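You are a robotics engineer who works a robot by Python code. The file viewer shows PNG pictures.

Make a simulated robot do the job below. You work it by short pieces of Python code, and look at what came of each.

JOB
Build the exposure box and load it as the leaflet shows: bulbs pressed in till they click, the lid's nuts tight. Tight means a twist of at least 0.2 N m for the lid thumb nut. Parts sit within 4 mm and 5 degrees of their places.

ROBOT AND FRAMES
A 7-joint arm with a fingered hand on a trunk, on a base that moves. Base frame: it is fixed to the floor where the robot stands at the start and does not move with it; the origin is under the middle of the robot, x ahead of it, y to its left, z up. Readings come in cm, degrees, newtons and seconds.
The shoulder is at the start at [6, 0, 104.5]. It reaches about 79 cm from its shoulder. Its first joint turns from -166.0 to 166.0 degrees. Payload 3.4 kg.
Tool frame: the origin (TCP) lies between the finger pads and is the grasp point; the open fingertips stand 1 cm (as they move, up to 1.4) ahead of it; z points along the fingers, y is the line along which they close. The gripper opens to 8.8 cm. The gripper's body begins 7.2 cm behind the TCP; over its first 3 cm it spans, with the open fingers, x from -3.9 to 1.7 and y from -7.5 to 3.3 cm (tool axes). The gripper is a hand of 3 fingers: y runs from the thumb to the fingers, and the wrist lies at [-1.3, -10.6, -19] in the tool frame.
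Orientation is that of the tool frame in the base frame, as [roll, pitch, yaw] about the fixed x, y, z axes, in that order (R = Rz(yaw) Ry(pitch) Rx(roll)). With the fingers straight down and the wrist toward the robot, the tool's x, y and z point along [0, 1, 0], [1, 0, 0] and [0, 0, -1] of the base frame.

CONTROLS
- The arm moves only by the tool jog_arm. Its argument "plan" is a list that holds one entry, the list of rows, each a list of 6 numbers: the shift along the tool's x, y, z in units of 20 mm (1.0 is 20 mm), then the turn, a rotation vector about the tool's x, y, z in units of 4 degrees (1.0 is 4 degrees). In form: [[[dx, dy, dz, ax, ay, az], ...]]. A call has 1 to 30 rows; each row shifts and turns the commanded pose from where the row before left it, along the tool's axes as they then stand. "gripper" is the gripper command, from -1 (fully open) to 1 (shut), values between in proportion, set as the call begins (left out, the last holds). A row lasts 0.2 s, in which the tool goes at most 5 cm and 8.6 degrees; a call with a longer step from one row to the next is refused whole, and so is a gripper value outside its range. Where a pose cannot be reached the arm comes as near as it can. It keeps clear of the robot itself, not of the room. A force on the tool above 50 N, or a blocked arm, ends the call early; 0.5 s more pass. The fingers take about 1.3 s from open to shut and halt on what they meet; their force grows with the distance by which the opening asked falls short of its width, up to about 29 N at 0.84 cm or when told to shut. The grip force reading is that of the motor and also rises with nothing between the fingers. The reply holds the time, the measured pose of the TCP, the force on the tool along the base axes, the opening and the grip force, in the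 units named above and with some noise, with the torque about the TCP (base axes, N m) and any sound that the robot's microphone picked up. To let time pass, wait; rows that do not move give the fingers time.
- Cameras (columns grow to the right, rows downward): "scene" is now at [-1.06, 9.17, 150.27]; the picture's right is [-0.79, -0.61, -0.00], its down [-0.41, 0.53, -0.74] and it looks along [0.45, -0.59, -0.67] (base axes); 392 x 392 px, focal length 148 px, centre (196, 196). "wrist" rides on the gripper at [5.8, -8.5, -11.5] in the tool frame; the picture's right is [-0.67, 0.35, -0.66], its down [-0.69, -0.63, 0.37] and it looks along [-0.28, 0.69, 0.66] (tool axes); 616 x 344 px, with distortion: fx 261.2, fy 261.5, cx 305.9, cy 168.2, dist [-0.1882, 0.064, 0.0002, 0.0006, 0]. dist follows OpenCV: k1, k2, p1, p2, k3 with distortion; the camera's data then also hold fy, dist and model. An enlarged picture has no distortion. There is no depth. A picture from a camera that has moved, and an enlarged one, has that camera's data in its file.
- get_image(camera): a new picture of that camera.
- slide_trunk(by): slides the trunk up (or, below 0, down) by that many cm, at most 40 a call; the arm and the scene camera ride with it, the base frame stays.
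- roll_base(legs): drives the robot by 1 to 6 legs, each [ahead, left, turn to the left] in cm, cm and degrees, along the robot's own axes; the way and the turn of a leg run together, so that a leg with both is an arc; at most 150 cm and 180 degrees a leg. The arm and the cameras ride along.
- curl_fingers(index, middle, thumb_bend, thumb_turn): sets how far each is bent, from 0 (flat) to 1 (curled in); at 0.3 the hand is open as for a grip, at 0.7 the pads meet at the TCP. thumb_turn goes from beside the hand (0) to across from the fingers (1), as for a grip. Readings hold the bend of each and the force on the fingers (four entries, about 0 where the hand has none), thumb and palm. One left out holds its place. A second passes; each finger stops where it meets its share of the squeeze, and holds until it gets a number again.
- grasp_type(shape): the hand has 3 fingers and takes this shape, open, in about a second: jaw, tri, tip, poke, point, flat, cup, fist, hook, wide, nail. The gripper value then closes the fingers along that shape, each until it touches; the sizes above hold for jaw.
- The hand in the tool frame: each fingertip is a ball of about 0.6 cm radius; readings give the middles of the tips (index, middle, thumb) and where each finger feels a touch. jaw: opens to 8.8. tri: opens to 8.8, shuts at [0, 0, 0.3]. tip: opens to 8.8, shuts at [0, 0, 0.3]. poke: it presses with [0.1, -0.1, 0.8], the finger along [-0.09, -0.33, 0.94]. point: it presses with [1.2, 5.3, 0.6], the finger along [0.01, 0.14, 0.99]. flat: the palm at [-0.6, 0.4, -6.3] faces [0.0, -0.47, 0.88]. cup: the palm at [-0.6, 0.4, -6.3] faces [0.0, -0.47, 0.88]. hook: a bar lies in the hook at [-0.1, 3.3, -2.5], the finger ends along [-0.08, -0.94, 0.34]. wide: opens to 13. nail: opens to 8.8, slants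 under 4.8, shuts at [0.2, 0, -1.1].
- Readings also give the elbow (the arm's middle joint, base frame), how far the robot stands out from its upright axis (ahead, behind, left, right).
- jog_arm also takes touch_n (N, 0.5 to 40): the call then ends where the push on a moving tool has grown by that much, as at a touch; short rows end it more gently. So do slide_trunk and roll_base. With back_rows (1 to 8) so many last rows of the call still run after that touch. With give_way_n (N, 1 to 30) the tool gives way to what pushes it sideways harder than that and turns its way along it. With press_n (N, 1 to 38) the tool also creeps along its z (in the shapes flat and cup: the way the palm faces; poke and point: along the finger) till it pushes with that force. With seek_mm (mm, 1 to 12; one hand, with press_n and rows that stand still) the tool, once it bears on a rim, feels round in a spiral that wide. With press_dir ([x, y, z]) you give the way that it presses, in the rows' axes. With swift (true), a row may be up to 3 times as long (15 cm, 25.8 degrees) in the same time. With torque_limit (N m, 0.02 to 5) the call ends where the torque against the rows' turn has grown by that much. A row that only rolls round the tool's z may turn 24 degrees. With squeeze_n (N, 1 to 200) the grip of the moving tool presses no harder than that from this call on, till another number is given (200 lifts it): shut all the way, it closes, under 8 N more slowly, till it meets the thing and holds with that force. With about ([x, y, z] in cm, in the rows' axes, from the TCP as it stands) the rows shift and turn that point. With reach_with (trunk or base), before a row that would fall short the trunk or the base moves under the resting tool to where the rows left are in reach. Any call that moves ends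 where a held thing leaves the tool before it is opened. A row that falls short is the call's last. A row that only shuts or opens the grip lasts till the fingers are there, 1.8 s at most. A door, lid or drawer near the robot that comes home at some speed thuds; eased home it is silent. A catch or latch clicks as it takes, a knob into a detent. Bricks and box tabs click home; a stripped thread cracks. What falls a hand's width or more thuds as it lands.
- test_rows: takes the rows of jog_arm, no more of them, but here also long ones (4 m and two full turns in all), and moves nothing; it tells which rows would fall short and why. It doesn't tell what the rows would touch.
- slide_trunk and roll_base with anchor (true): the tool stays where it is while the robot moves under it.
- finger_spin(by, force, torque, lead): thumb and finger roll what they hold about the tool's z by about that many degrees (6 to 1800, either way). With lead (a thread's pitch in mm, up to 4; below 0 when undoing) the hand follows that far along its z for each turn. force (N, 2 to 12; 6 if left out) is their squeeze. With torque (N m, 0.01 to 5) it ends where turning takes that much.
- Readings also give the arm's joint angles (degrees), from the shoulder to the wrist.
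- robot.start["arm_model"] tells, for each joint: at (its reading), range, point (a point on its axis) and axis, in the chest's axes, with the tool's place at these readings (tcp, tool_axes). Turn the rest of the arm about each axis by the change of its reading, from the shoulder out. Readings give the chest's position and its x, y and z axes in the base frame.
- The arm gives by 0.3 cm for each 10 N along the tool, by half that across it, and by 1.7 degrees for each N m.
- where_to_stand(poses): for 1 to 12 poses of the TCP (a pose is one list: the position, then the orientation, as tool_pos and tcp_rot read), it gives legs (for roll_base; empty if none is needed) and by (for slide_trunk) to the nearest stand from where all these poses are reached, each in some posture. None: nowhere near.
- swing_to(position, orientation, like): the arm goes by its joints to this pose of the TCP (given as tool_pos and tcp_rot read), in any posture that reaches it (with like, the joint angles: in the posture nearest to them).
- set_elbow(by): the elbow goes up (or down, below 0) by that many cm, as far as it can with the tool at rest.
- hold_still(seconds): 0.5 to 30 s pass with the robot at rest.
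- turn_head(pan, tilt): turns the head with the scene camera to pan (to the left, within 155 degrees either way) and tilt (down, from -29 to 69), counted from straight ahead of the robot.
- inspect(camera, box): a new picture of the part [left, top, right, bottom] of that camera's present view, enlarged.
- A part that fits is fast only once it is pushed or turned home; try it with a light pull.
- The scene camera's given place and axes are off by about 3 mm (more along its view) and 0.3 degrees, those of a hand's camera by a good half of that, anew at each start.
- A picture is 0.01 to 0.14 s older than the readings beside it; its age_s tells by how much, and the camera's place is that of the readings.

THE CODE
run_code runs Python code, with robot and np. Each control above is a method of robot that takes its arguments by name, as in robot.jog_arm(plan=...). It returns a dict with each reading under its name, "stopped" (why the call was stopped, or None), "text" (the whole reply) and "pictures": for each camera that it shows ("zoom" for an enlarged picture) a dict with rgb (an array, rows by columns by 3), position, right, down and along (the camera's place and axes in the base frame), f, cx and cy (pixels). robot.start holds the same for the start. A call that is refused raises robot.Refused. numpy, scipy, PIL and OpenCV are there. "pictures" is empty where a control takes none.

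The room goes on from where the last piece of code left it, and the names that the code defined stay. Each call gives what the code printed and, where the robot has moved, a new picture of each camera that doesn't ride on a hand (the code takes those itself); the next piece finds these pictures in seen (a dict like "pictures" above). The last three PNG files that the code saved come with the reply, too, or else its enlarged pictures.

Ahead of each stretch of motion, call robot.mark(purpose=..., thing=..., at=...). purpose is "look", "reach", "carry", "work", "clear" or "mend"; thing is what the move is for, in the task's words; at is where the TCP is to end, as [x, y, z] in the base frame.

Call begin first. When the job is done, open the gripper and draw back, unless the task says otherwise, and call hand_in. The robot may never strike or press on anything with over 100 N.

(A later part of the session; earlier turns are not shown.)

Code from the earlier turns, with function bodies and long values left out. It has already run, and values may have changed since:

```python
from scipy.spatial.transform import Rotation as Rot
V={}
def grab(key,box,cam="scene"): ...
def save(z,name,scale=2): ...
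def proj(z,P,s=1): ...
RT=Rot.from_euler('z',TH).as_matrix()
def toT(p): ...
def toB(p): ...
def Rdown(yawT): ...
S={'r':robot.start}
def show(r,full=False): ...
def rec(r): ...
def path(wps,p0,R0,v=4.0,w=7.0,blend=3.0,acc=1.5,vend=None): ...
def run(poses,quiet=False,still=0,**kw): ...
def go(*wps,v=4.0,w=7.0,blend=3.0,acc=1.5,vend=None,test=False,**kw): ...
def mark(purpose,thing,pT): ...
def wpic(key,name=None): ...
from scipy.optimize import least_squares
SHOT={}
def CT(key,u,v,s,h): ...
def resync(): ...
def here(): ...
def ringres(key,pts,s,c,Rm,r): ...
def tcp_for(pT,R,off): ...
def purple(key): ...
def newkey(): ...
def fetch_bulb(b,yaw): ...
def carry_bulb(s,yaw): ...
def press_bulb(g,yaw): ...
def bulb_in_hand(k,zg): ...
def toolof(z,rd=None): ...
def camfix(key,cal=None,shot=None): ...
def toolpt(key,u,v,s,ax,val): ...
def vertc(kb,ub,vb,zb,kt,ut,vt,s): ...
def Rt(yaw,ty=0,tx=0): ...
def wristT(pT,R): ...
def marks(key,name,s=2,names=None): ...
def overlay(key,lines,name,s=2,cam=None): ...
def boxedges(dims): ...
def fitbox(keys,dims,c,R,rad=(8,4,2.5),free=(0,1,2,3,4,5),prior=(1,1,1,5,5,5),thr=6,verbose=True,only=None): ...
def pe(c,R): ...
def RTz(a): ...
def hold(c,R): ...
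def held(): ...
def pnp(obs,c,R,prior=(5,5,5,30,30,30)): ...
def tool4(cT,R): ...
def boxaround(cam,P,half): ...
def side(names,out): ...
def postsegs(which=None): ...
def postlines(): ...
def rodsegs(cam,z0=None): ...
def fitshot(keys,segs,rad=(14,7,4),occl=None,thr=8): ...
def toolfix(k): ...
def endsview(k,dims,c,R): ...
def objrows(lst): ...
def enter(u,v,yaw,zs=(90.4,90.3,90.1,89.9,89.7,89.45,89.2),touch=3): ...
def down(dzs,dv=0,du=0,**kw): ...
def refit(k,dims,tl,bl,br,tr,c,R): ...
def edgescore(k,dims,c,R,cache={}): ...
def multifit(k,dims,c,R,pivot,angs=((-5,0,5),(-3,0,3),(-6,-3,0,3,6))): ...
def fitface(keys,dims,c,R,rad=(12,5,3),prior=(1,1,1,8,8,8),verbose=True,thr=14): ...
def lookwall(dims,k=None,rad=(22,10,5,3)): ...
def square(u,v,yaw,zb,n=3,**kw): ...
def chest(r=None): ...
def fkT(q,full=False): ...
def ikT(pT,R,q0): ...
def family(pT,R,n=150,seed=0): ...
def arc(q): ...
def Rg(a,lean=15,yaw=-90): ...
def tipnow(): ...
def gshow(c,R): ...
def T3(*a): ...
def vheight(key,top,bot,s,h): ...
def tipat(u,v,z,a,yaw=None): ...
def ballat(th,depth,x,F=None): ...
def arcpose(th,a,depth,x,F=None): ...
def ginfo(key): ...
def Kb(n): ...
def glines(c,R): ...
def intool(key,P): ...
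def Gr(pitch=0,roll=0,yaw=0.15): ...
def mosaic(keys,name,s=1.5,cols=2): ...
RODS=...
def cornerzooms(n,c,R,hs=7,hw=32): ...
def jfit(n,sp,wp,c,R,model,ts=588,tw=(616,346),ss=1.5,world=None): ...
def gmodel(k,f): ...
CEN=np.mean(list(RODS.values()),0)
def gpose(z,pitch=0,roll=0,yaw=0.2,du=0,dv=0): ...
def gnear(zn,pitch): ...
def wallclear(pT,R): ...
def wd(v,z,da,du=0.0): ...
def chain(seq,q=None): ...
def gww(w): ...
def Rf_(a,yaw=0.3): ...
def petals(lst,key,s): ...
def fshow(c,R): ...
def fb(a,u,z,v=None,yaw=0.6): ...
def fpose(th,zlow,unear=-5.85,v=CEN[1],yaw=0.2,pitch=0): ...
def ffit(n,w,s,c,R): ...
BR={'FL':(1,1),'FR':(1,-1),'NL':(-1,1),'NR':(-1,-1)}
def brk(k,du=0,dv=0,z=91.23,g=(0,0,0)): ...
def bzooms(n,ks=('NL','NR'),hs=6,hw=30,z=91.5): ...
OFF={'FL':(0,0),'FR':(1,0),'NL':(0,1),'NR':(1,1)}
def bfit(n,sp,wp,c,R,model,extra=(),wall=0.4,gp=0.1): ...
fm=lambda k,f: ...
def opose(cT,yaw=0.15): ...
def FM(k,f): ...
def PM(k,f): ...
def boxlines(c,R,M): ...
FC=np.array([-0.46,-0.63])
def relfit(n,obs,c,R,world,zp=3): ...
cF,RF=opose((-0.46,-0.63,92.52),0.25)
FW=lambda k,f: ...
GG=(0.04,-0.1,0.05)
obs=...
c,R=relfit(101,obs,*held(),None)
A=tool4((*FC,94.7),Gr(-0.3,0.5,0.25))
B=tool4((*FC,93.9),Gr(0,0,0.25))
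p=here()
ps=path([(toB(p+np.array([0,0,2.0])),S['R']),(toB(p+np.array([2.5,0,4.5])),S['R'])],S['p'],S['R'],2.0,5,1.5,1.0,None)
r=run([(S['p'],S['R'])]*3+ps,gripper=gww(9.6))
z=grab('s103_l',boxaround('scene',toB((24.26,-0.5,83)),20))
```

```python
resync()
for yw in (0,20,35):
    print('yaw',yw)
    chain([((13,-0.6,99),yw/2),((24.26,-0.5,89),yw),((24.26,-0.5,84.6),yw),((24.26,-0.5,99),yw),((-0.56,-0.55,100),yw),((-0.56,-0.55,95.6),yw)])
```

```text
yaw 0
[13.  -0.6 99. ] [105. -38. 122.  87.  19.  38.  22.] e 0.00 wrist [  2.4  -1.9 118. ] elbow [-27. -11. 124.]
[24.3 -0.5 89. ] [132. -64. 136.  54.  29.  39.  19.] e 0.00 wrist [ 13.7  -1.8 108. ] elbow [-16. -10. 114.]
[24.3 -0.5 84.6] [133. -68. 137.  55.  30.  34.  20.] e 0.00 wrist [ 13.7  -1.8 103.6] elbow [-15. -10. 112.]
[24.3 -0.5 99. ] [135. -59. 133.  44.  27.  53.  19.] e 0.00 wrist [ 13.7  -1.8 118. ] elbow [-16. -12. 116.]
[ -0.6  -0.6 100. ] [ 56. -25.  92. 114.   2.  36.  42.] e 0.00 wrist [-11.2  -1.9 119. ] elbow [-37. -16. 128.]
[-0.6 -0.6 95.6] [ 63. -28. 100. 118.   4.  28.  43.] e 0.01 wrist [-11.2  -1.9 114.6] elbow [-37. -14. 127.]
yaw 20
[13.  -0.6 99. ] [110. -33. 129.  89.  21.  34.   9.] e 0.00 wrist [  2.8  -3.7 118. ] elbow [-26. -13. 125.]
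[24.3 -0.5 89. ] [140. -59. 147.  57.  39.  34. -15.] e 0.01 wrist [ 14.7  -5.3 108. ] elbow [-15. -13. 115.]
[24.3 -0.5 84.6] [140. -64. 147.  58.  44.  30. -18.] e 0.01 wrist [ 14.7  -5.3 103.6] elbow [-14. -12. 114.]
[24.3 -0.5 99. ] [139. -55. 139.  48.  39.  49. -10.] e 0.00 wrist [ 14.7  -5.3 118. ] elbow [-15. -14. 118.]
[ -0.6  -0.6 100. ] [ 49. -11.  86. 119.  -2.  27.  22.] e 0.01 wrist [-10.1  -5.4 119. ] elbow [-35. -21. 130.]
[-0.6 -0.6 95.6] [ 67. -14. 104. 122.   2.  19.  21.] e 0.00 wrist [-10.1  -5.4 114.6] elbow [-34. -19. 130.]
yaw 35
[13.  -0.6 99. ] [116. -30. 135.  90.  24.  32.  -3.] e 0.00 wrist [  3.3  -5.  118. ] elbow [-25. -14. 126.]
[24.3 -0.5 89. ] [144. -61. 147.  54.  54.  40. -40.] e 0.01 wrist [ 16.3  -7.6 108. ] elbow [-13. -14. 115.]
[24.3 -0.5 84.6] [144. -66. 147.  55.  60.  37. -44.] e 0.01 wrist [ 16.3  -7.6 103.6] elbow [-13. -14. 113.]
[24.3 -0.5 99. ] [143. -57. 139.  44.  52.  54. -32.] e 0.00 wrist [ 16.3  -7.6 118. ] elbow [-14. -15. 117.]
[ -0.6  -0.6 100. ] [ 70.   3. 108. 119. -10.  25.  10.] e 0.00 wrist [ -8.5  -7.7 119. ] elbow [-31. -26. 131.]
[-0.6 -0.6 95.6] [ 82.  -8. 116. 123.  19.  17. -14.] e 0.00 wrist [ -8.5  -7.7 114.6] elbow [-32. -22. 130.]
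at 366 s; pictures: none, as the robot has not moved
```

```python
q0=np.array(S['r']['joint angles'],float)
def trace(q0,q1,n=9):
    for t in np.linspace(0,1,n):
        p,R,J=fkT(q0+(q1-q0)*t,True); tips=[p+RT.T@R@np.array(x) for x in [(0,5.6,1.2),(0,-5.6,1.2)]]
        print('%.2f'%t,p.round(1),'tipz',[round(x[2],1) for x in tips],'tilt %.0f'%np.degrees(np.arccos(-(RT.T@R)[2,2])),'elbow',J[3].round(0))
for yw,zz in ((10,97),):
  for ql in ([-5,50,35,55,-40,45,50],[5,50,45,55,-40,45,50],[-20,50,15,55,-40,45,50]):
    q1,e=ikT(np.array((23.5,-0.5,zz)),Rdown(yw),np.array(ql,float))
    for _ in range(3): q1,e=ikT(np.array((23.5,-0.5,zz)),Rdown(yw),q1)
    print(yw,q1.round(0),e); trace(q0,q1)
    qs=S['p'].copy(),S['R'].copy(); S['p'],S['R']=toB((23.5,-0.5,zz)),Rdown(yw)
    chain([((24.26,-0.5,84.6),yw),((24.26,-0.5,99),yw),((-0.56,-0.55,100),yw),((-0.56,-0.55,95.6),yw)],q1); S['p'],S['R']=qs
```

```text
10 [-10.  52.  33.  54. -48.  48.  37.] 0.00030294323680737326
0.00 [ 2.3 -0.7 98.3] tipz [np.float64(97.2), np.float64(97.0)] tilt 2 elbow [-36. -14. 128.]
0.12 [  3.2   2.7 106.9] tipz [np.float64(106.3), np.float64(105.0)] tilt 10 elbow [-35. -19. 130.]
0.25 [  4.6   3.4 113.7] tipz [np.float64(113.6), np.float64(111.6)] tilt 17 elbow [-33. -23. 131.]
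0.38 [  7.3   2.5 118. ] tipz [np.float64(118.0), np.float64(115.6)] tilt 22 elbow [-30. -26. 131.]
0.50 [ 11.    0.9 118.9] tipz [np.float64(119.0), np.float64(116.7)] tilt 24 elbow [-26. -28. 130.]
0.62 [ 15.3  -0.4 116.6] tipz [np.float64(116.4), np.float64(114.5)] tilt 22 elbow [-22. -28. 128.]
0.75 [ 19.2  -1.  111.5] tipz [np.float64(111.0), np.float64(109.7)] tilt 18 elbow [-18. -27. 126.]
0.88 [ 22.   -1.  104.6] tipz [np.float64(103.7), np.float64(103.1)] tilt 10 elbow [-15. -25. 122.]
1.00 [23.5 -0.5 97. ] tipz [np.float64(95.8), np.float64(95.8)] tilt 0 elbow [-12. -21. 118.]
[24.3 -0.5 84.6] [-13.  63.  26.  57. -54.  35.  46.] e 0.00 wrist [ 14.   -3.6 103.6] elbow [-10. -20. 114.]
[24.3 -0.5 99. ] [-11.  54.  34.  47. -47.  52.  33.] e 0.00 wrist [ 14.   -3.6 118. ] elbow [-12. -21. 118.]
[ -0.6  -0.6 100. ] [ -5.   2.  40. 117. -38.  36.  61.] e 0.00 wrist [-10.8  -3.7 119. ] elbow [-31. -25. 131.]
[-0.6 -0.6 95.6] [ -7.   7.  39. 121. -52.  32.  75.] e 0.00 wrist [-10.8  -3.7 114.6] elbow [-28. -24. 130.]
10 [ -8.  53.  39.  54. -53.  50.  39.] 0.0013261579083979423
0.00 [ 2.3 -0.7 98.3] tipz [np.float64(97.2), np.float64(97.0)] tilt 2 elbow [-36. -14. 128.]
0.12 [  3.    2.7 106.7] tipz [np.float64(106.1), np.float64(104.9)] tilt 10 elbow [-35. -19. 130.]
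0.25 [  4.4   3.6 113.5] tipz [np.float64(113.3), np.float64(111.4)] tilt 16 elbow [-33. -23. 131.]
0.38 [  6.9   2.7 117.8] tipz [np.float64(117.8), np.float64(115.5)] tilt 21 elbow [-30. -26. 131.]
0.50 [ 10.6   1.2 118.9] tipz [np.float64(119.0), np.float64(116.6)] tilt 23 elbow [-26. -28. 130.]
0.62 [ 14.9  -0.1 116.8] tipz [np.float64(116.6), np.float64(114.6)] tilt 21 elbow [-22. -28. 128.]
0.75 [ 18.9  -0.8 111.8] tipz [np.float64(111.3), np.float64(110.0)] tilt 17 elbow [-18. -27. 125.]
0.88 [ 21.9  -0.8 104.8] tipz [np.float64(103.9), np.float64(103.3)] tilt 10 elbow [-14. -25. 122.]
1.00 [23.5 -0.5 97. ] tipz [np.float64(95.8), np.float64(95.8)] tilt 0 elbow [-12. -22. 118.]
[24.3 -0.5 84.6] [-10.  64.  31.  57. -60.  36.  48.] e 0.00 wrist [ 14.   -3.6 103.6] elbow [-10. -21. 114.]
[24.3 -0.5 99. ] [ -9.  55.  40.  47. -52.  54.  35.] e 0.00 wrist [ 14.   -3.6 118. ] elbow [-12. -21. 117.]
[ -0.6  -0.6 100. ] [  3.   2.  49. 117. -38.  37.  62.] e 0.00 wrist [-10.8  -3.7 119. ] elbow [-31. -25. 131.]
[-0.6 -0.6 95.6] [  0.   8.  47. 121. -53.  33.  76.] e 0.00 wrist [-10.8  -3.7 114.6] elbow [-28. -24. 130.]
10 [-15.  50.  22.  54. -37.  45.  33.] 0.001697046921648265
0.00 [ 2.3 -0.7 98.3] tipz [np.float64(97.2), np.float64(97.0)] tilt 2 elbow [-36. -14. 128.]
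0.12 [  3.4   2.5 107.2] tipz [np.float64(106.7), np.float64(105.4)] tilt 11 elbow [-35. -19. 129.]
0.25 [  5.1   3.  114.2] tipz [np.float64(114.1), np.float64(112.1)] tilt 19 elbow [-34. -23. 131.]
0.38 [  7.9   1.9 118.3] tipz [np.float64(118.4), np.float64(116.0)] tilt 24 elbow [-31. -26. 131.]
0.50 [ 11.7   0.3 118.9] tipz [np.float64(118.9), np.float64(116.7)] tilt 26 elbow [-27. -27. 130.]
0.62 [ 15.9  -1.  116.2] tipz [np.float64(116.0), np.float64(114.2)] tilt 24 elbow [-22. -27. 128.]
0.75 [ 19.6  -1.5 110.9] tipz [np.float64(110.3), np.float64(109.2)] tilt 19 elbow [-18. -26. 126.]
0.88 [ 22.2  -1.2 104. ] tipz [np.float64(103.1), np.float64(102.6)] tilt 11 elbow [-15. -24. 123.]
1.00 [23.5 -0.5 97. ] tipz [np.float64(95.8), np.float64(95.8)] tilt 0 elbow [-13. -20. 119.]
[24.3 -0.5 84.6] [-18.  61.  16.  57. -42.  32.  41.] e 0.00 wrist [ 14.   -3.6 103.6] elbow [-11. -19. 114.]
[24.3 -0.5 99. ] [-15.  52.  23.  47. -36.  50.  30.] e 0.00 wrist [ 14.   -3.6 118. ] elbow [-13. -20. 118.]
[ -0.6  -0.6 100. ] [-20.   1.  25. 117. -37.  36.  61.] e 0.00 wrist [-10.8  -3.7 119. ] elbow [-31. -24. 131.]
[-0.6 -0.6 95.6] [-22.   6.  24. 121. -49.  31.  73.] e 0.00 wrist [-10.8  -3.7 114.6] elbow [-29. -24. 130.]
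at 366 s; pictures: none, as the robot has not moved
```

```python
def trace(q0,q1,n=7):
    out=[]
    for t in np.linspace(0,1,n):
        p,R,J=fkT(q0+(q1-q0)*t,True); out.append(p.round(1).tolist())
    print(out,'elbow',J[3].round(0))
for pt in ((7,-0.6,99),(10,-0.6,99),(13,-0.6,98.5)):
  for ql in ([0,20,40,100,-38,40,55],[15,20,55,100,-38,40,55]):
    q1,e=ikT(np.array(pt),Rdown(5),np.array(ql,float))
    for _ in range(3): q1,e=ikT(np.array(pt),Rdown(5),q1)
    print(pt,q1.round(0)); trace(q0,q1)
```

```text
(7, -0.6, 99) [ -7.  17.  36. 103. -49.  41.  66.]
[[2.3, -0.7, 98.3], [2.1, 0.4, 103.6], [2.3, 0.4, 106.9], [3.2, -0.0, 107.9], [4.5, -0.4, 106.6], [5.9, -0.6, 103.4], [7.0, -0.6, 99.0]] elbow [-24. -24. 129.]
(7, -0.6, 99) [  2.  20.  47. 103. -54.  43.  69.]
[[2.3, -0.7, 98.3], [2.0, 0.3, 103.1], [2.2, 0.3, 106.1], [3.0, -0.1, 107.1], [4.4, -0.6, 106.1], [5.8, -0.8, 103.2], [7.0, -0.6, 99.0]] elbow [-23. -25. 128.]
(10, -0.6, 99) [ -7.  22.  35.  96. -50.  42.  63.]
[[2.3, -0.7, 98.3], [2.4, 0.7, 104.4], [3.1, 0.8, 108.2], [4.5, 0.2, 109.4], [6.5, -0.4, 107.9], [8.5, -0.6, 104.2], [10.0, -0.6, 99.0]] elbow [-22. -23. 128.]
(10, -0.6, 99) [  1.  25.  45.  96. -56.  45.  66.]
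[[2.3, -0.7, 98.3], [2.2, 0.6, 103.9], [2.8, 0.7, 107.5], [4.3, 0.1, 108.8], [6.3, -0.5, 107.5], [8.3, -0.7, 104.1], [10.0, -0.6, 99.0]] elbow [-21. -25. 127.]
(13, -0.6, 98.5) [ -7.  28.  34.  89. -51.  43.  60.]
[[2.3, -0.7, 98.3], [2.7, 1.1, 105.3], [3.8, 1.1, 109.7], [5.9, 0.3, 111.0], [8.6, -0.4, 109.1], [11.1, -0.7, 104.6], [13.0, -0.6, 98.5]] elbow [-19. -23. 126.]
(13, -0.6, 98.5) [ -1.  31.  43.  89. -57.  46.  63.]
[[2.3, -0.7, 98.3], [2.5, 1.0, 104.8], [3.5, 1.1, 109.1], [5.6, 0.3, 110.4], [8.3, -0.5, 108.8], [11.0, -0.8, 104.6], [13.0, -0.6, 98.5]] elbow [-18. -24. 126.]
at 366 s; pictures: none, as the robot has not moved
```

```python
Rl=Rdown(10)
mark('reach','lid',(24.26,-0.5,84.7))
R_=Rdown(5)
r=rec(robot.swing_to(position=toB((10,-0.6,99)).tolist(),orientation=Rot.from_matrix(R_).as_euler('xyz',degrees=True).tolist(),like=[1,25,45,96,-56,45,66])); show(r); print(r['joint angles']); resync()
r=go(((20.5,-0.5,96),Rl),((24.26,-0.4,88.0),Rl),v=3.2,w=5,blend=3.5,gripper=gww(5.0),squeeze_n=24,still=2); print(r['joint angles'],r['fingertips'])
wpic('w104','a.png'); z=grab('s104_f',boxaround('scene',toB((CEN[0],CEN[1],93)),28)); save(z,'b.png',3)
z=grab('s104_l',boxaround('scene',toB((24.26,-0.5,83)),22)); save(z,'c.png',3)
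```

```text
t367.9 T [10.09 -0.75 99.01] yaw 4.9 z [0.002, -0.002, -1.0] F [ 0.53 -0.2   0.2 ] M [-0.01 -0.02  0.  ] w 9.57 gf 0.1 stop: None | 
[-1.3, 24.4, 42.2, 95.8, -54.2, 44.2, 65.2]
t371.1 T [24.15 -0.22 87.91] yaw 10.1 z [-0.005, -0.003, -1.0] F [-0.72 -0.11  0.3 ] M [ 0.01  0.03 -0.02] w 4.91 gf 0.1 stop: None | mean force: [-0.01, 0.0, -0.13] / joints allow a turn about the tool's z of: [30.0, -50.0]
[-9.2, 61.3, 34.4, 56.0, -58.3, 40.8, 45.1] [[0.59, 3.12, 0.41], [-0.97, 3.09, 0.32], [0.02, -3.22, 0.22]]
at 371 s; pictures: scene, a.png, b.png, c.png
```

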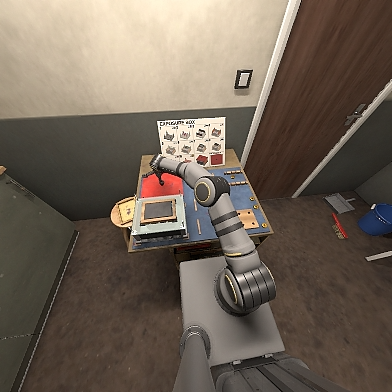

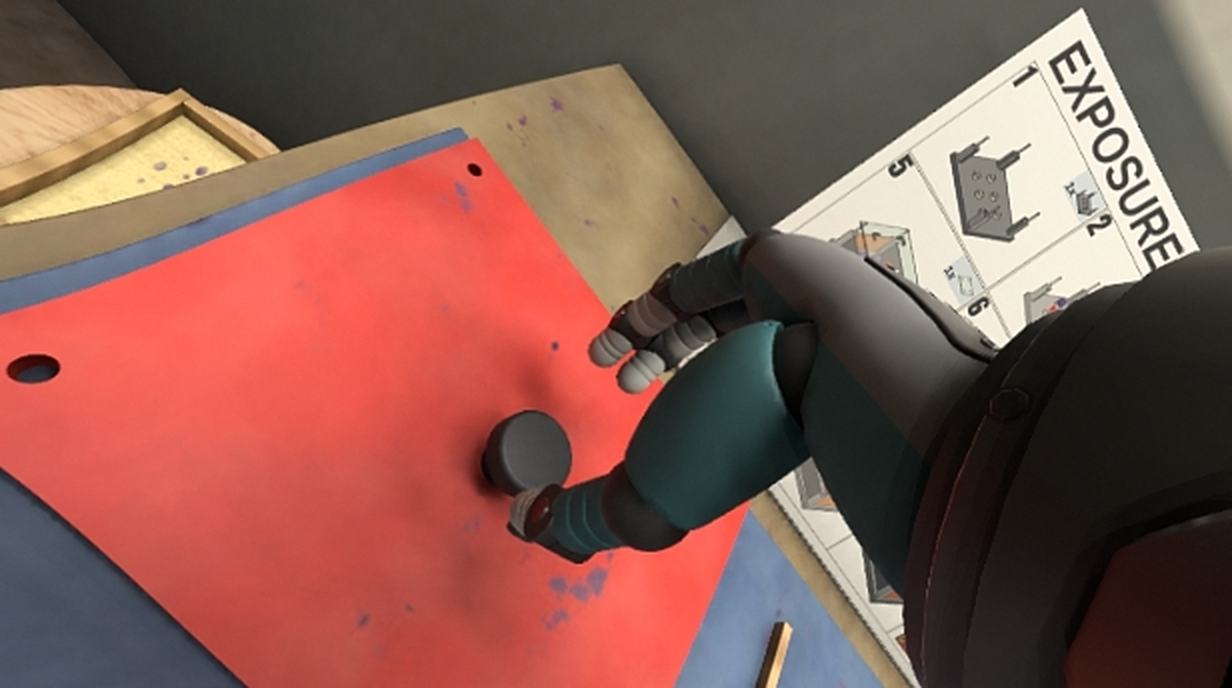

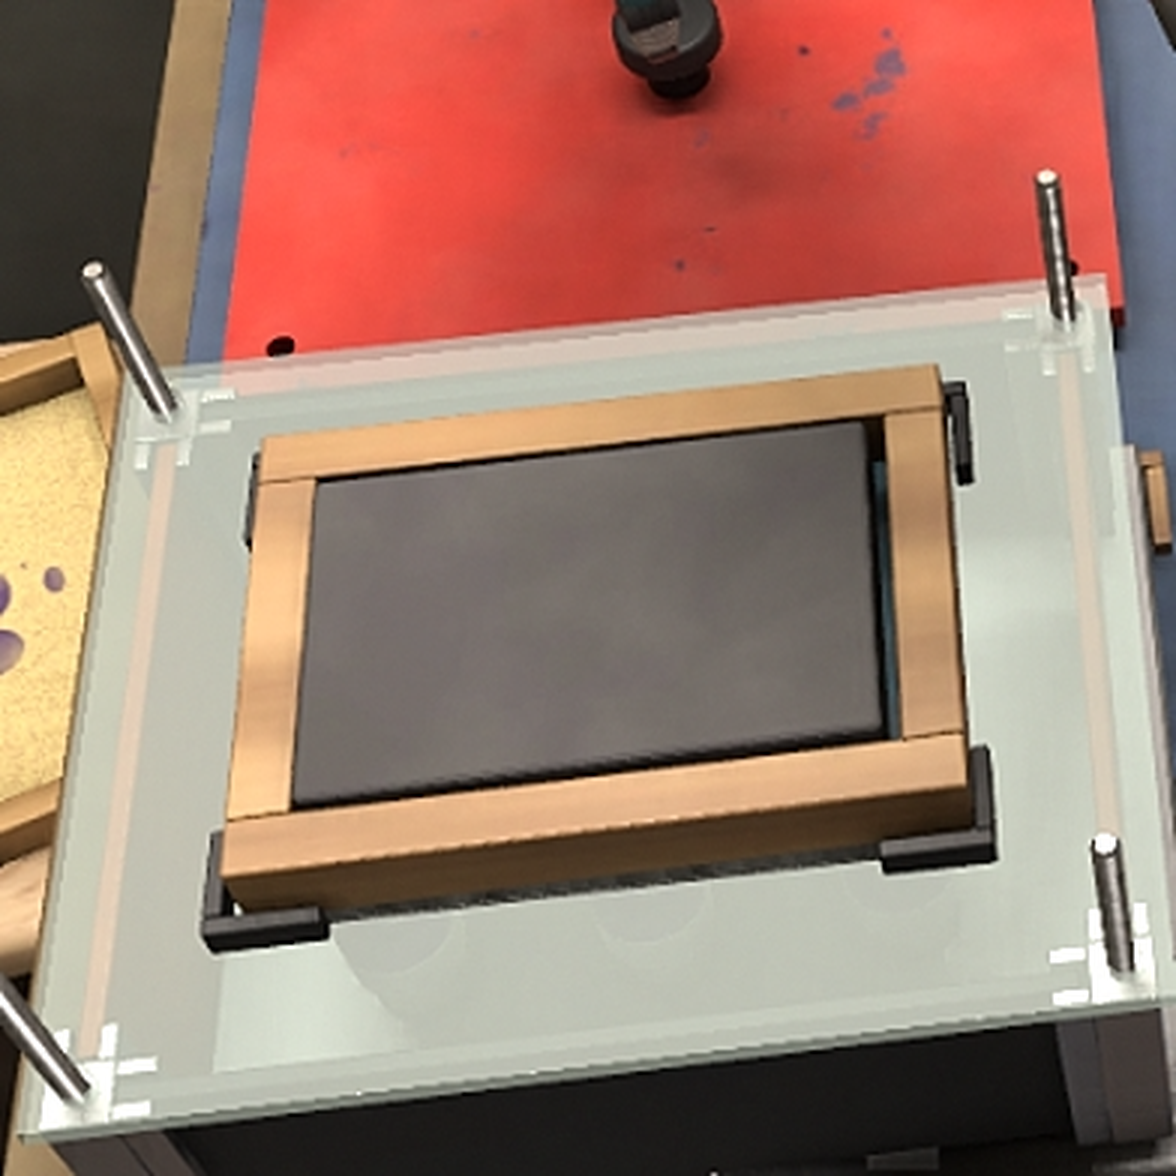

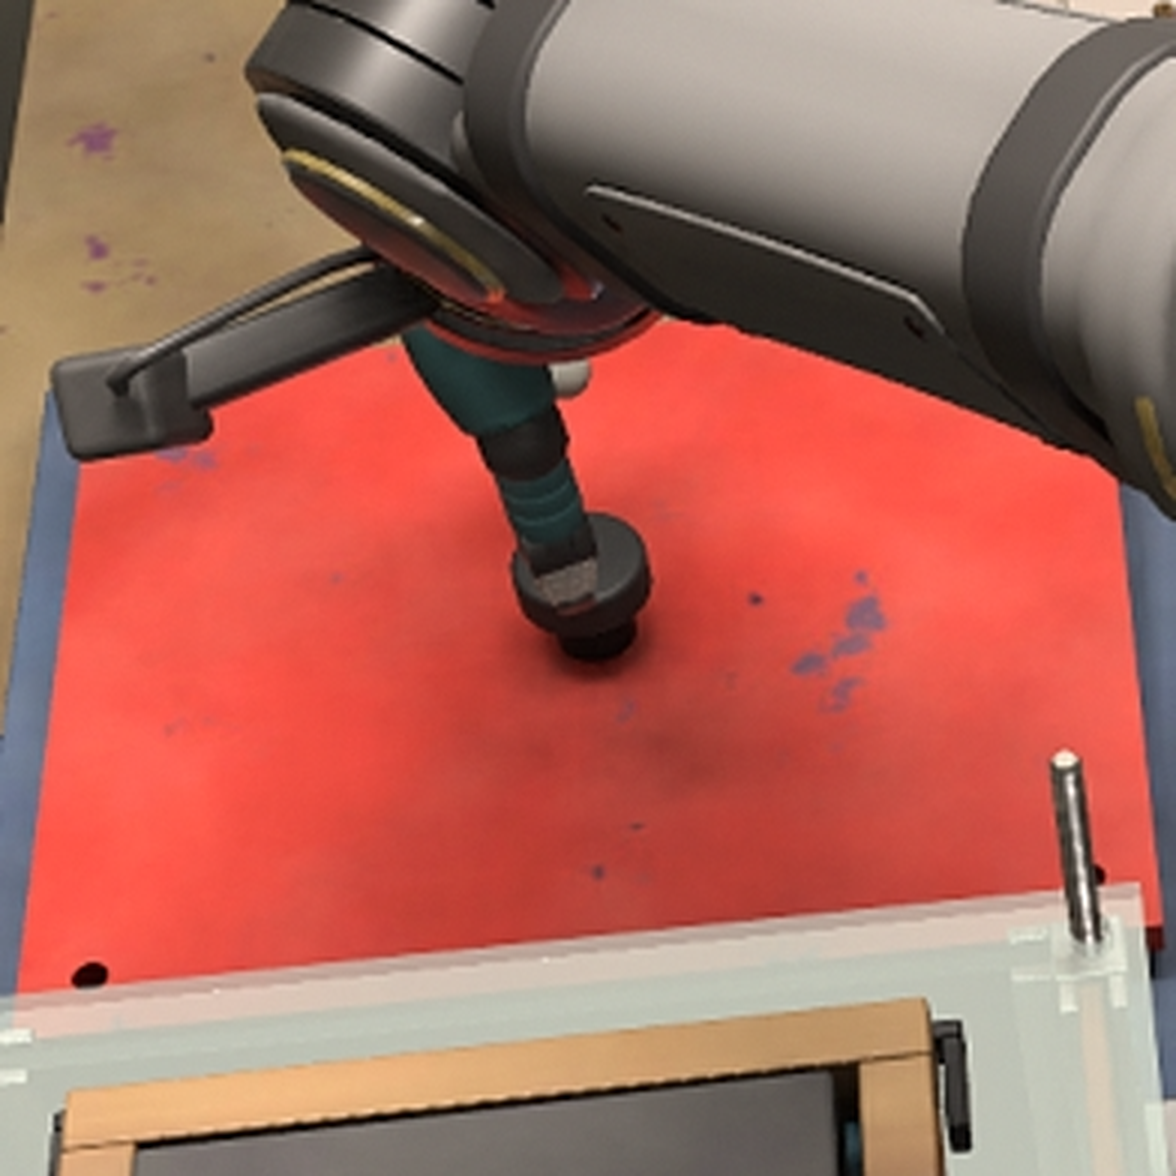

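```python
print('pad FR',T3(('s104_f',864,422,3),('s103_f',912,394,3))[0] if False else CT('s104_f',864,422,3,92.6).round(2),'FL',CT('s104_f',318,484,3,92.6).round(2),'NL',CT('s104_f',293,795,3,92.6).round(2),'NR',CT('s104_f',884,722,3,92.6).round(2))
print('pad FL tri',T3(('s104_f',318,484,3),('w103',393,333,2)),'NL tri',T3(('s104_f',293,795,3),('w103',224,510,2)))
print('frame FL tri',T3(('s104_f',262,437,3),('w103',391,286,2)),'NL',T3(('s104_f',219,878,3),('w103',131,524,2)))
ks=[]
for k in RODS:
    grab(f's104_{k}',boxaround('scene',toB(RODS[k]-np.array([0,0,2])),5)); ks.append(f's104_{k}')
mosaic(ks,'a.png',1.5)
z=grab('w104_k',[225,195,305,260],'wrist'); save(z,'b.png',2)
th=np.linspace(0,2*np.pi,40)
def circ(c,r,z): return np.array([toB((c[0]+r*np.cos(t),c[1]+r*np.sin(t),z)) for t in th])
overlay('w104_k',[circ((24.26,-0.51),1.35,84.81),circ((24.26,-0.51),1.4,84.0),circ((24.26,-0.51),0.8,82.49)],'b.png',2)
overlay('s104_l',[circ((24.26,-0.51),1.35,84.81),circ((24.26,-0.51),1.4,84.0),circ((24.26,-0.51),0.8,82.49)],'c.png',3)
```

```text
pad FR [ 3.63 -6.44 92.6 ] FL [ 3.45  5.5  92.6 ] NL [-4.36  5.38 92.6 ] NR [-4.17 -6.64 92.6 ]
pad FL tri (array([ 3.22,  5.37, 92.96]), np.float64(0.03)) NL tri (array([-4.58,  5.26, 92.96]), np.float64(0.01))
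frame FL tri (array([ 4.53,  6.65, 93.12]), np.float64(0.03)) NL (array([-6.  ,  6.7 , 92.46]), np.float64(0.04))
tile (588, 588, 3)
at 371 s; pictures: a.png, b.png, c.png
```

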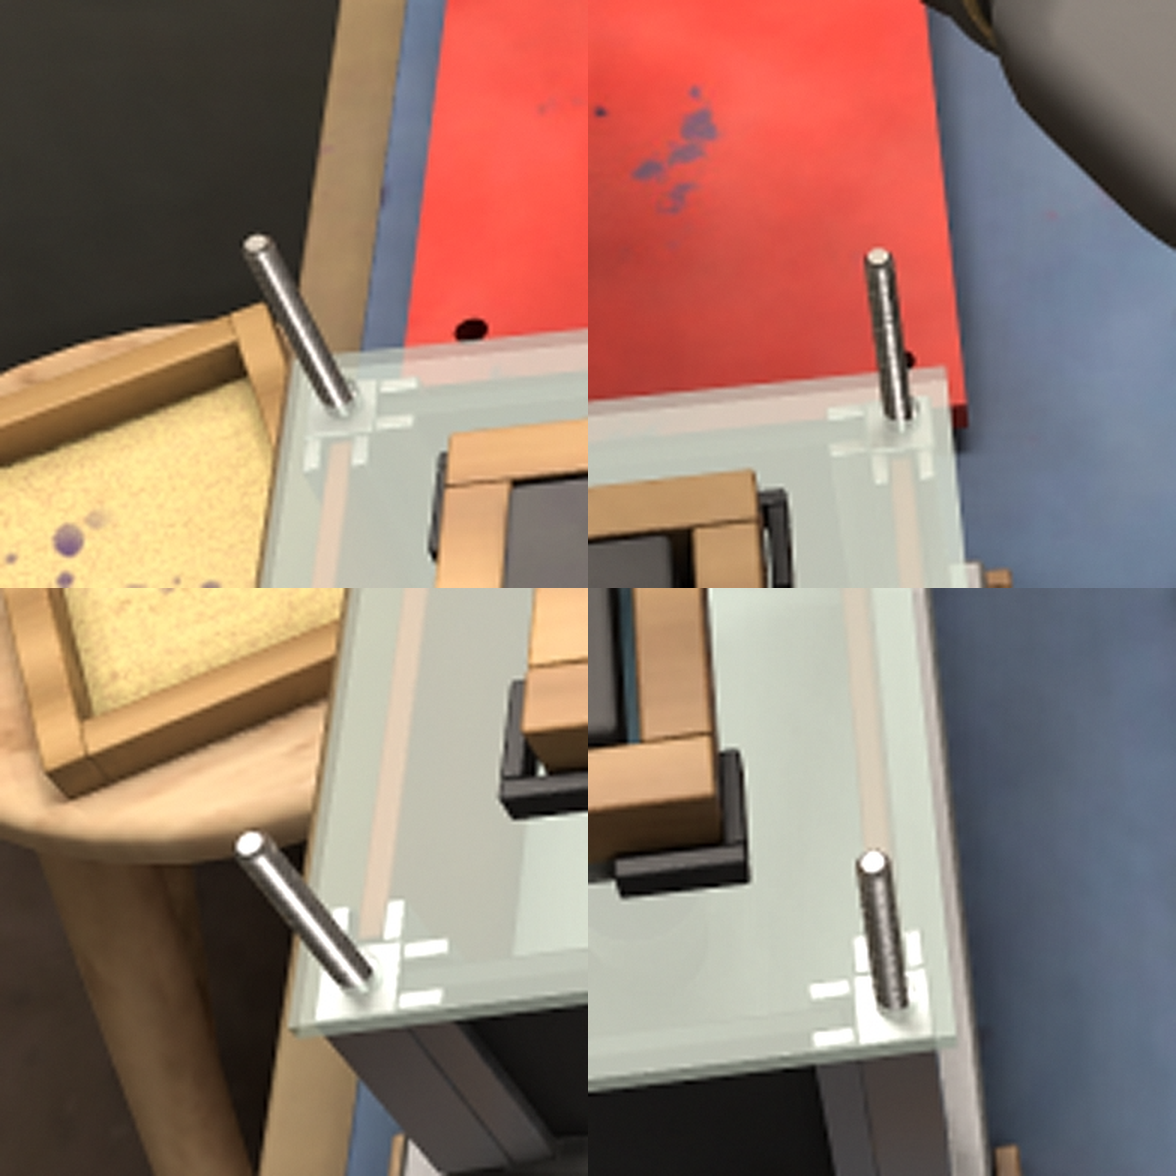

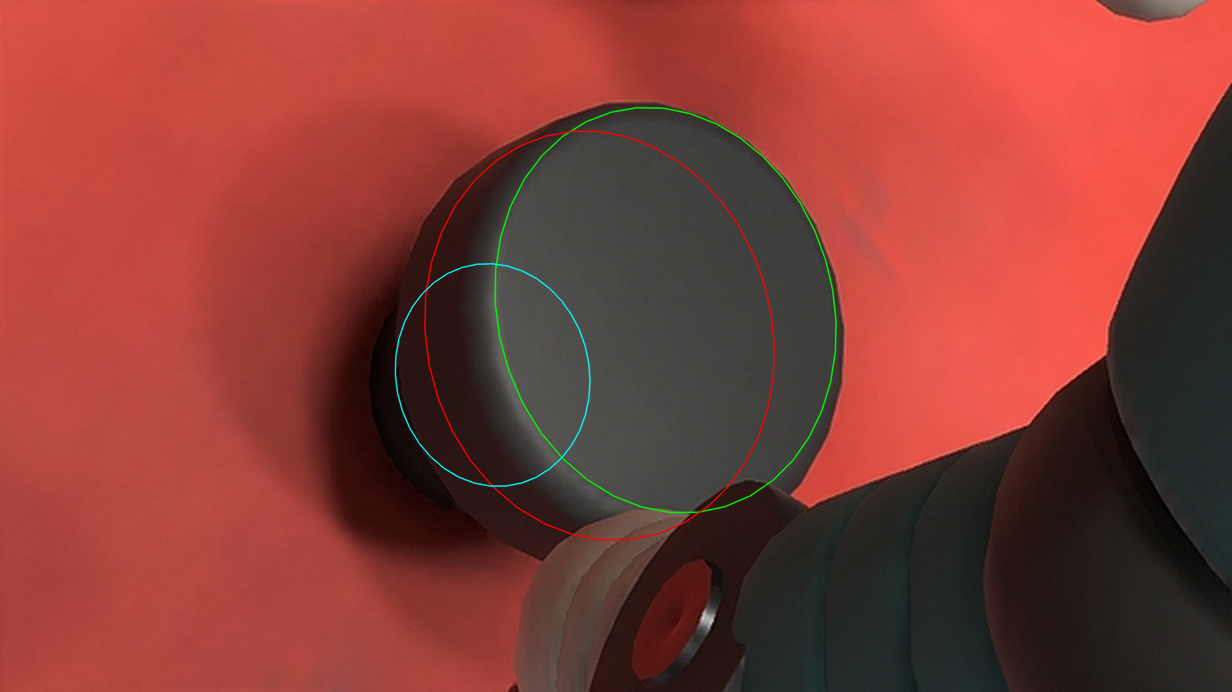

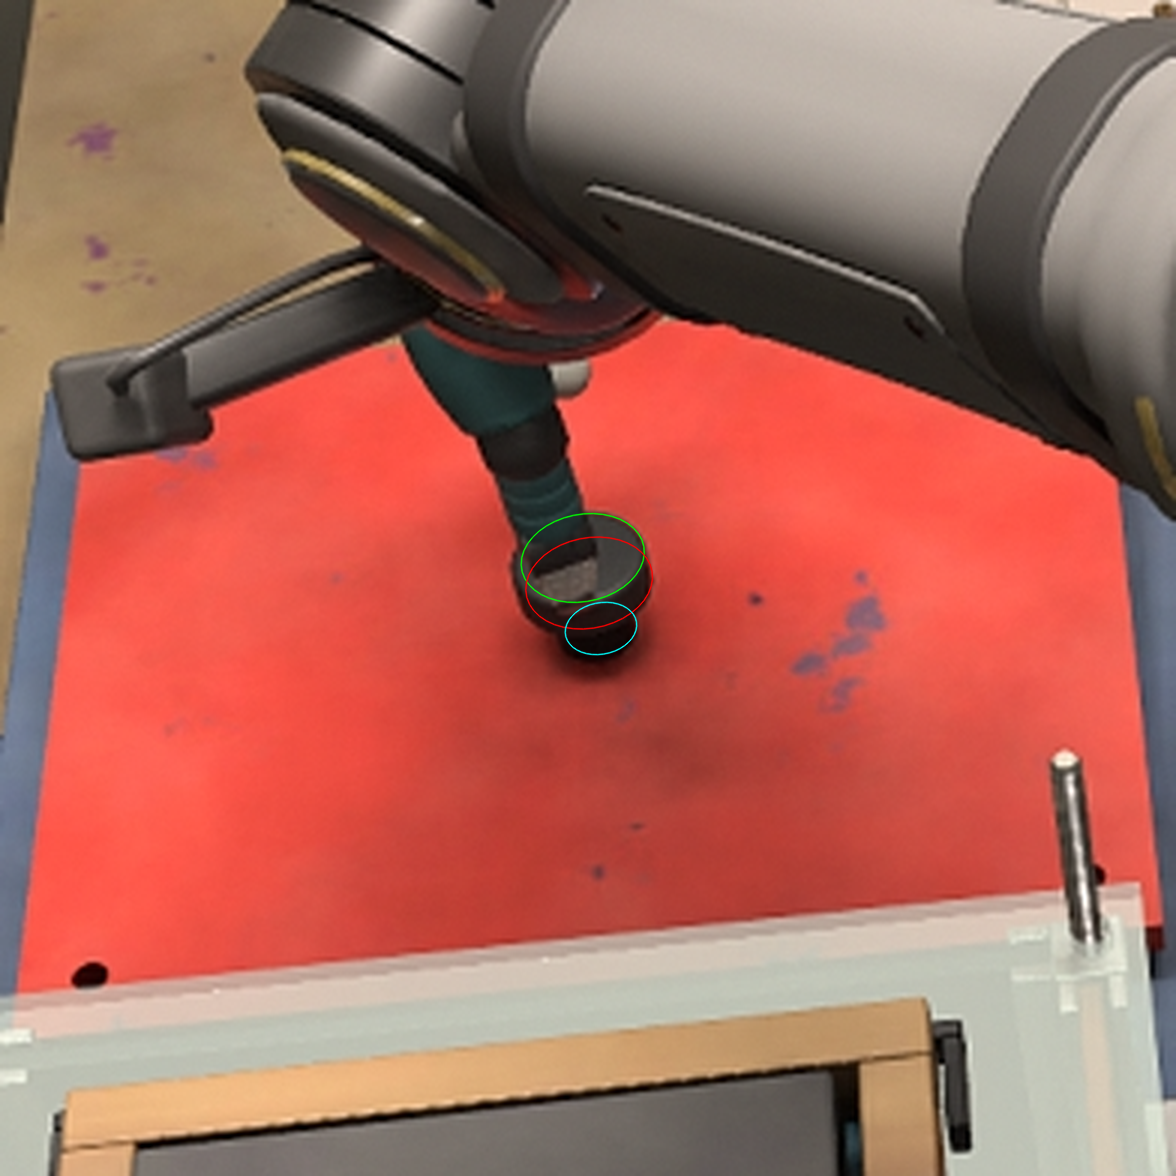

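```python
RS={}
for k,(x,y) in {'FL':(258,243),'FR':(878,257),'NL':(251,845),'NR':(873,862)}.items():
    RS[k]=CT(f's104_{k}',x-OFF[k][0]*588,y-OFF[k][1]*588,1.5,95.25); print(k,RS[k].round(2),(RS[k]-RODS[k]).round(2))
print(toT(toolof(V['w104'])[0]))
r=go(((24.27,-0.46,84.8),Rl),v=1.2,acc=0.6,touch_n=4); print(tipnow())
r=rec(robot.curl_fingers(index=0.67,middle=0.665,thumb_bend=0.655)); show(r); print(r['bend'],r['finger forces'],r['fingertips'],tipnow())
wpic('w105','a.png'); z=grab('w105_k',[250,160,350,250],'wrist'); save(z,'b.png',2)
```

```text
FL [ 7.94  9.99 95.25] [ 0.05 -0.05  0.  ]
FR [  7.99 -11.    95.25] [ 0. -0.  0.]
NL [-9.12  9.95 95.25] [ 0.01 -0.03  0.  ]
NR [ -9.02 -11.06  95.25] [0.05 0.   0.  ]
[24.18 -0.24 87.91]
t373.0 T [24.17 -0.2  84.66] yaw 10.0 z [-0.007, -0.003, -1.0] F [-0.58  0.07  0.  ] M [-0.02 -0.02  0.  ] w 4.91 gf 0.2 stop: None | joints allow a turn about the tool's z of: [40.0, -50.0]
[array([27.14,  0.92, 84.23]), array([27.38, -0.62, 84.32]), array([21.  , -0.74, 84.46])]
t374.3 T [24.4  -0.3  84.82] yaw 10.1 z [-0.005, -0.001, -1.0] F [2.47 0.35 2.9 ] M [ 0.   -0.03  0.02] w 2.03 gf 15.8 stop: None | mean force: [0.63, -0.21, 0.99] / touch: [[0.45, 1.51, 0.64], [-0.73, 1.5, 0.7], [0.16, -1.32, 0.44]]
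[0.56, 0.58, 0.66, 1.0] [8.7, 8.9, 0.0, 0.0, 14.6, 0.0] [[0.62, 1.78, 0.5], [-0.98, 1.81, 0.6], [0.16, -1.69, 0.47]] [array([26.04,  0.63, 84.31]), array([26.35, -0.94, 84.21]), array([22.71, -0.44, 84.36])]
at 374 s; pictures: scene, a.png, b.png
```

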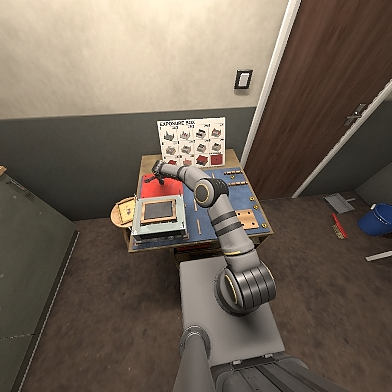

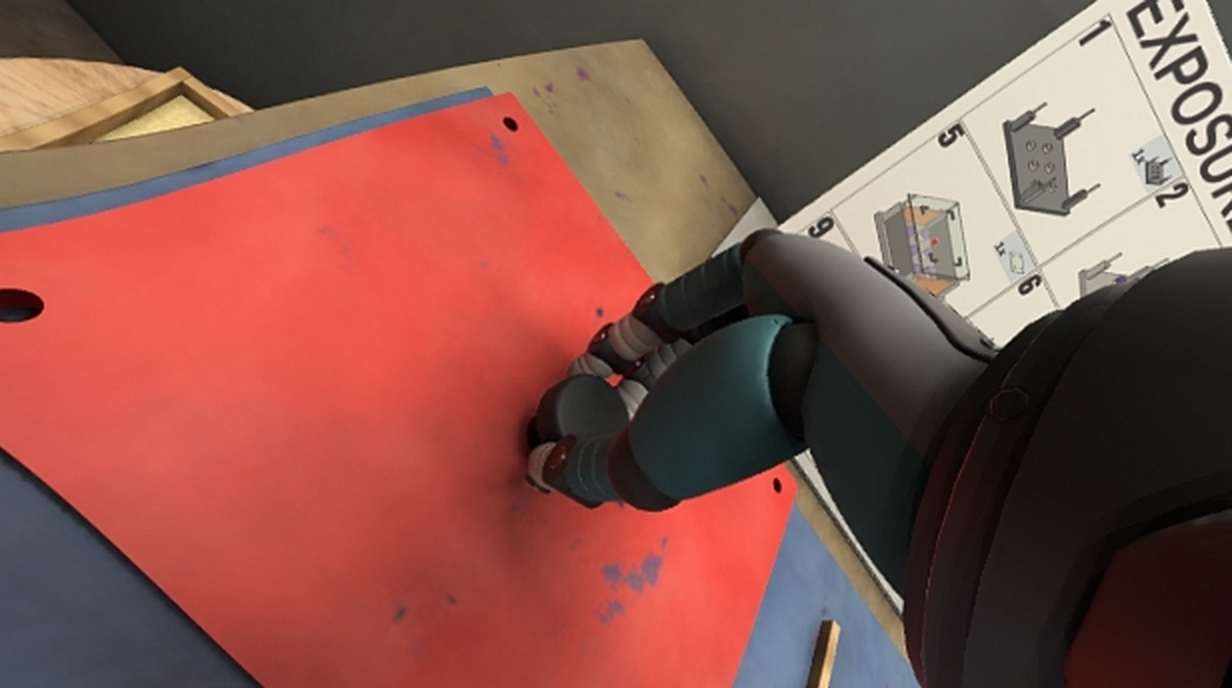

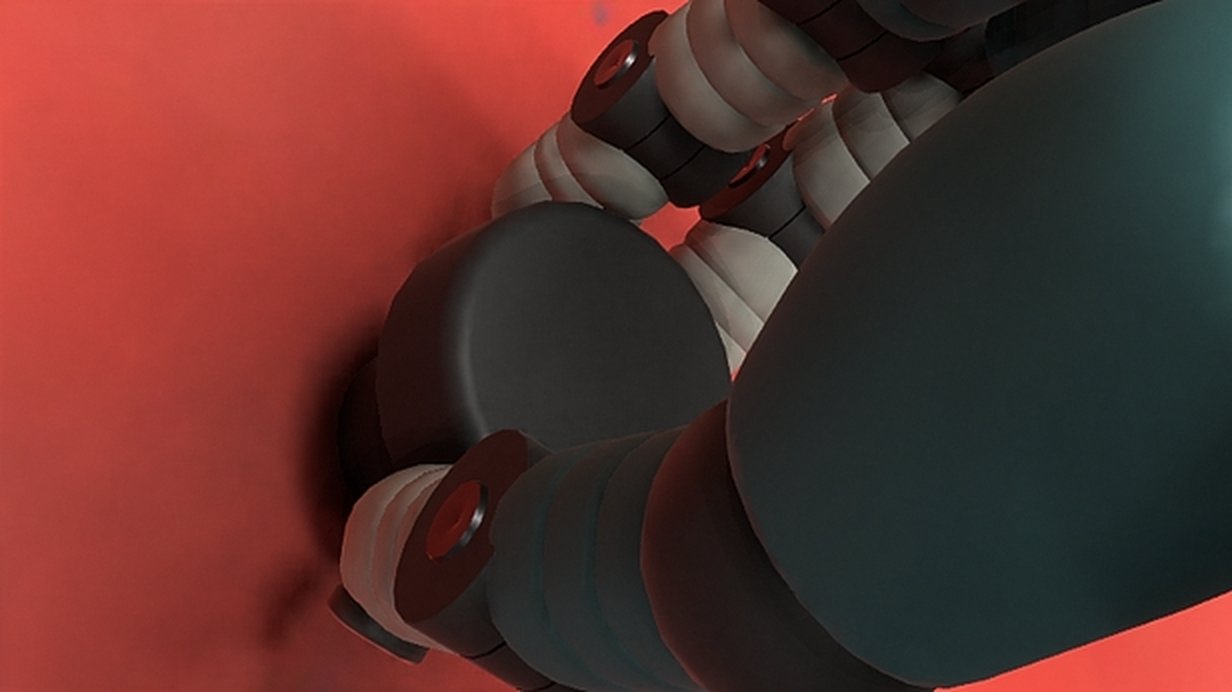

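```python
for k in RODS: RODS[k]=np.array([*(0.5*(RODS[k][:2]+RS[k][:2])),95.25])
resync(); p=here(); cL,RL=opose((24.19,-0.43,82.49),0.08); hold(cL,RL)
mark('carry','lid',p+np.array([0,0,4]))
r=go((p+np.array([0,0,4]),S['R']),v=1.0,acc=0.35,still=2); print(r['bend'],r['finger forces'],r['fingertips'])
wpic('w106','a.png'); z=grab('s106_l',boxaround('scene',toB((24.26,-0.5,86)),26)); save(z,'b.png',3)
```

```text
t376.2 T [24.24 -0.27 88.79] yaw 10.1 z [-0.007, -0.003, -1.0] F [-0.65 -0.51 -3.  ] M [0.04 0.02 0.03] w 2.0 gf 14.6 stop: None | mean force: [-0.2, -0.07, -2.97] / touch: [[0.49, 1.46, 0.65], [-0.8, 1.46, 0.64], [-0.14, -1.28, 0.42]] / joints allow a turn about the tool's z of: [30.0, -50.0]
[0.57, 0.57, 0.66, 1.0] [6.8, 8.6, 0.1, 0.1, 14.5, 0.0] [[0.62, 1.78, 0.5], [-0.98, 1.81, 0.6], [-0.02, -1.74, 0.42]]
at 376 s; pictures: scene, a.png, b.png
```

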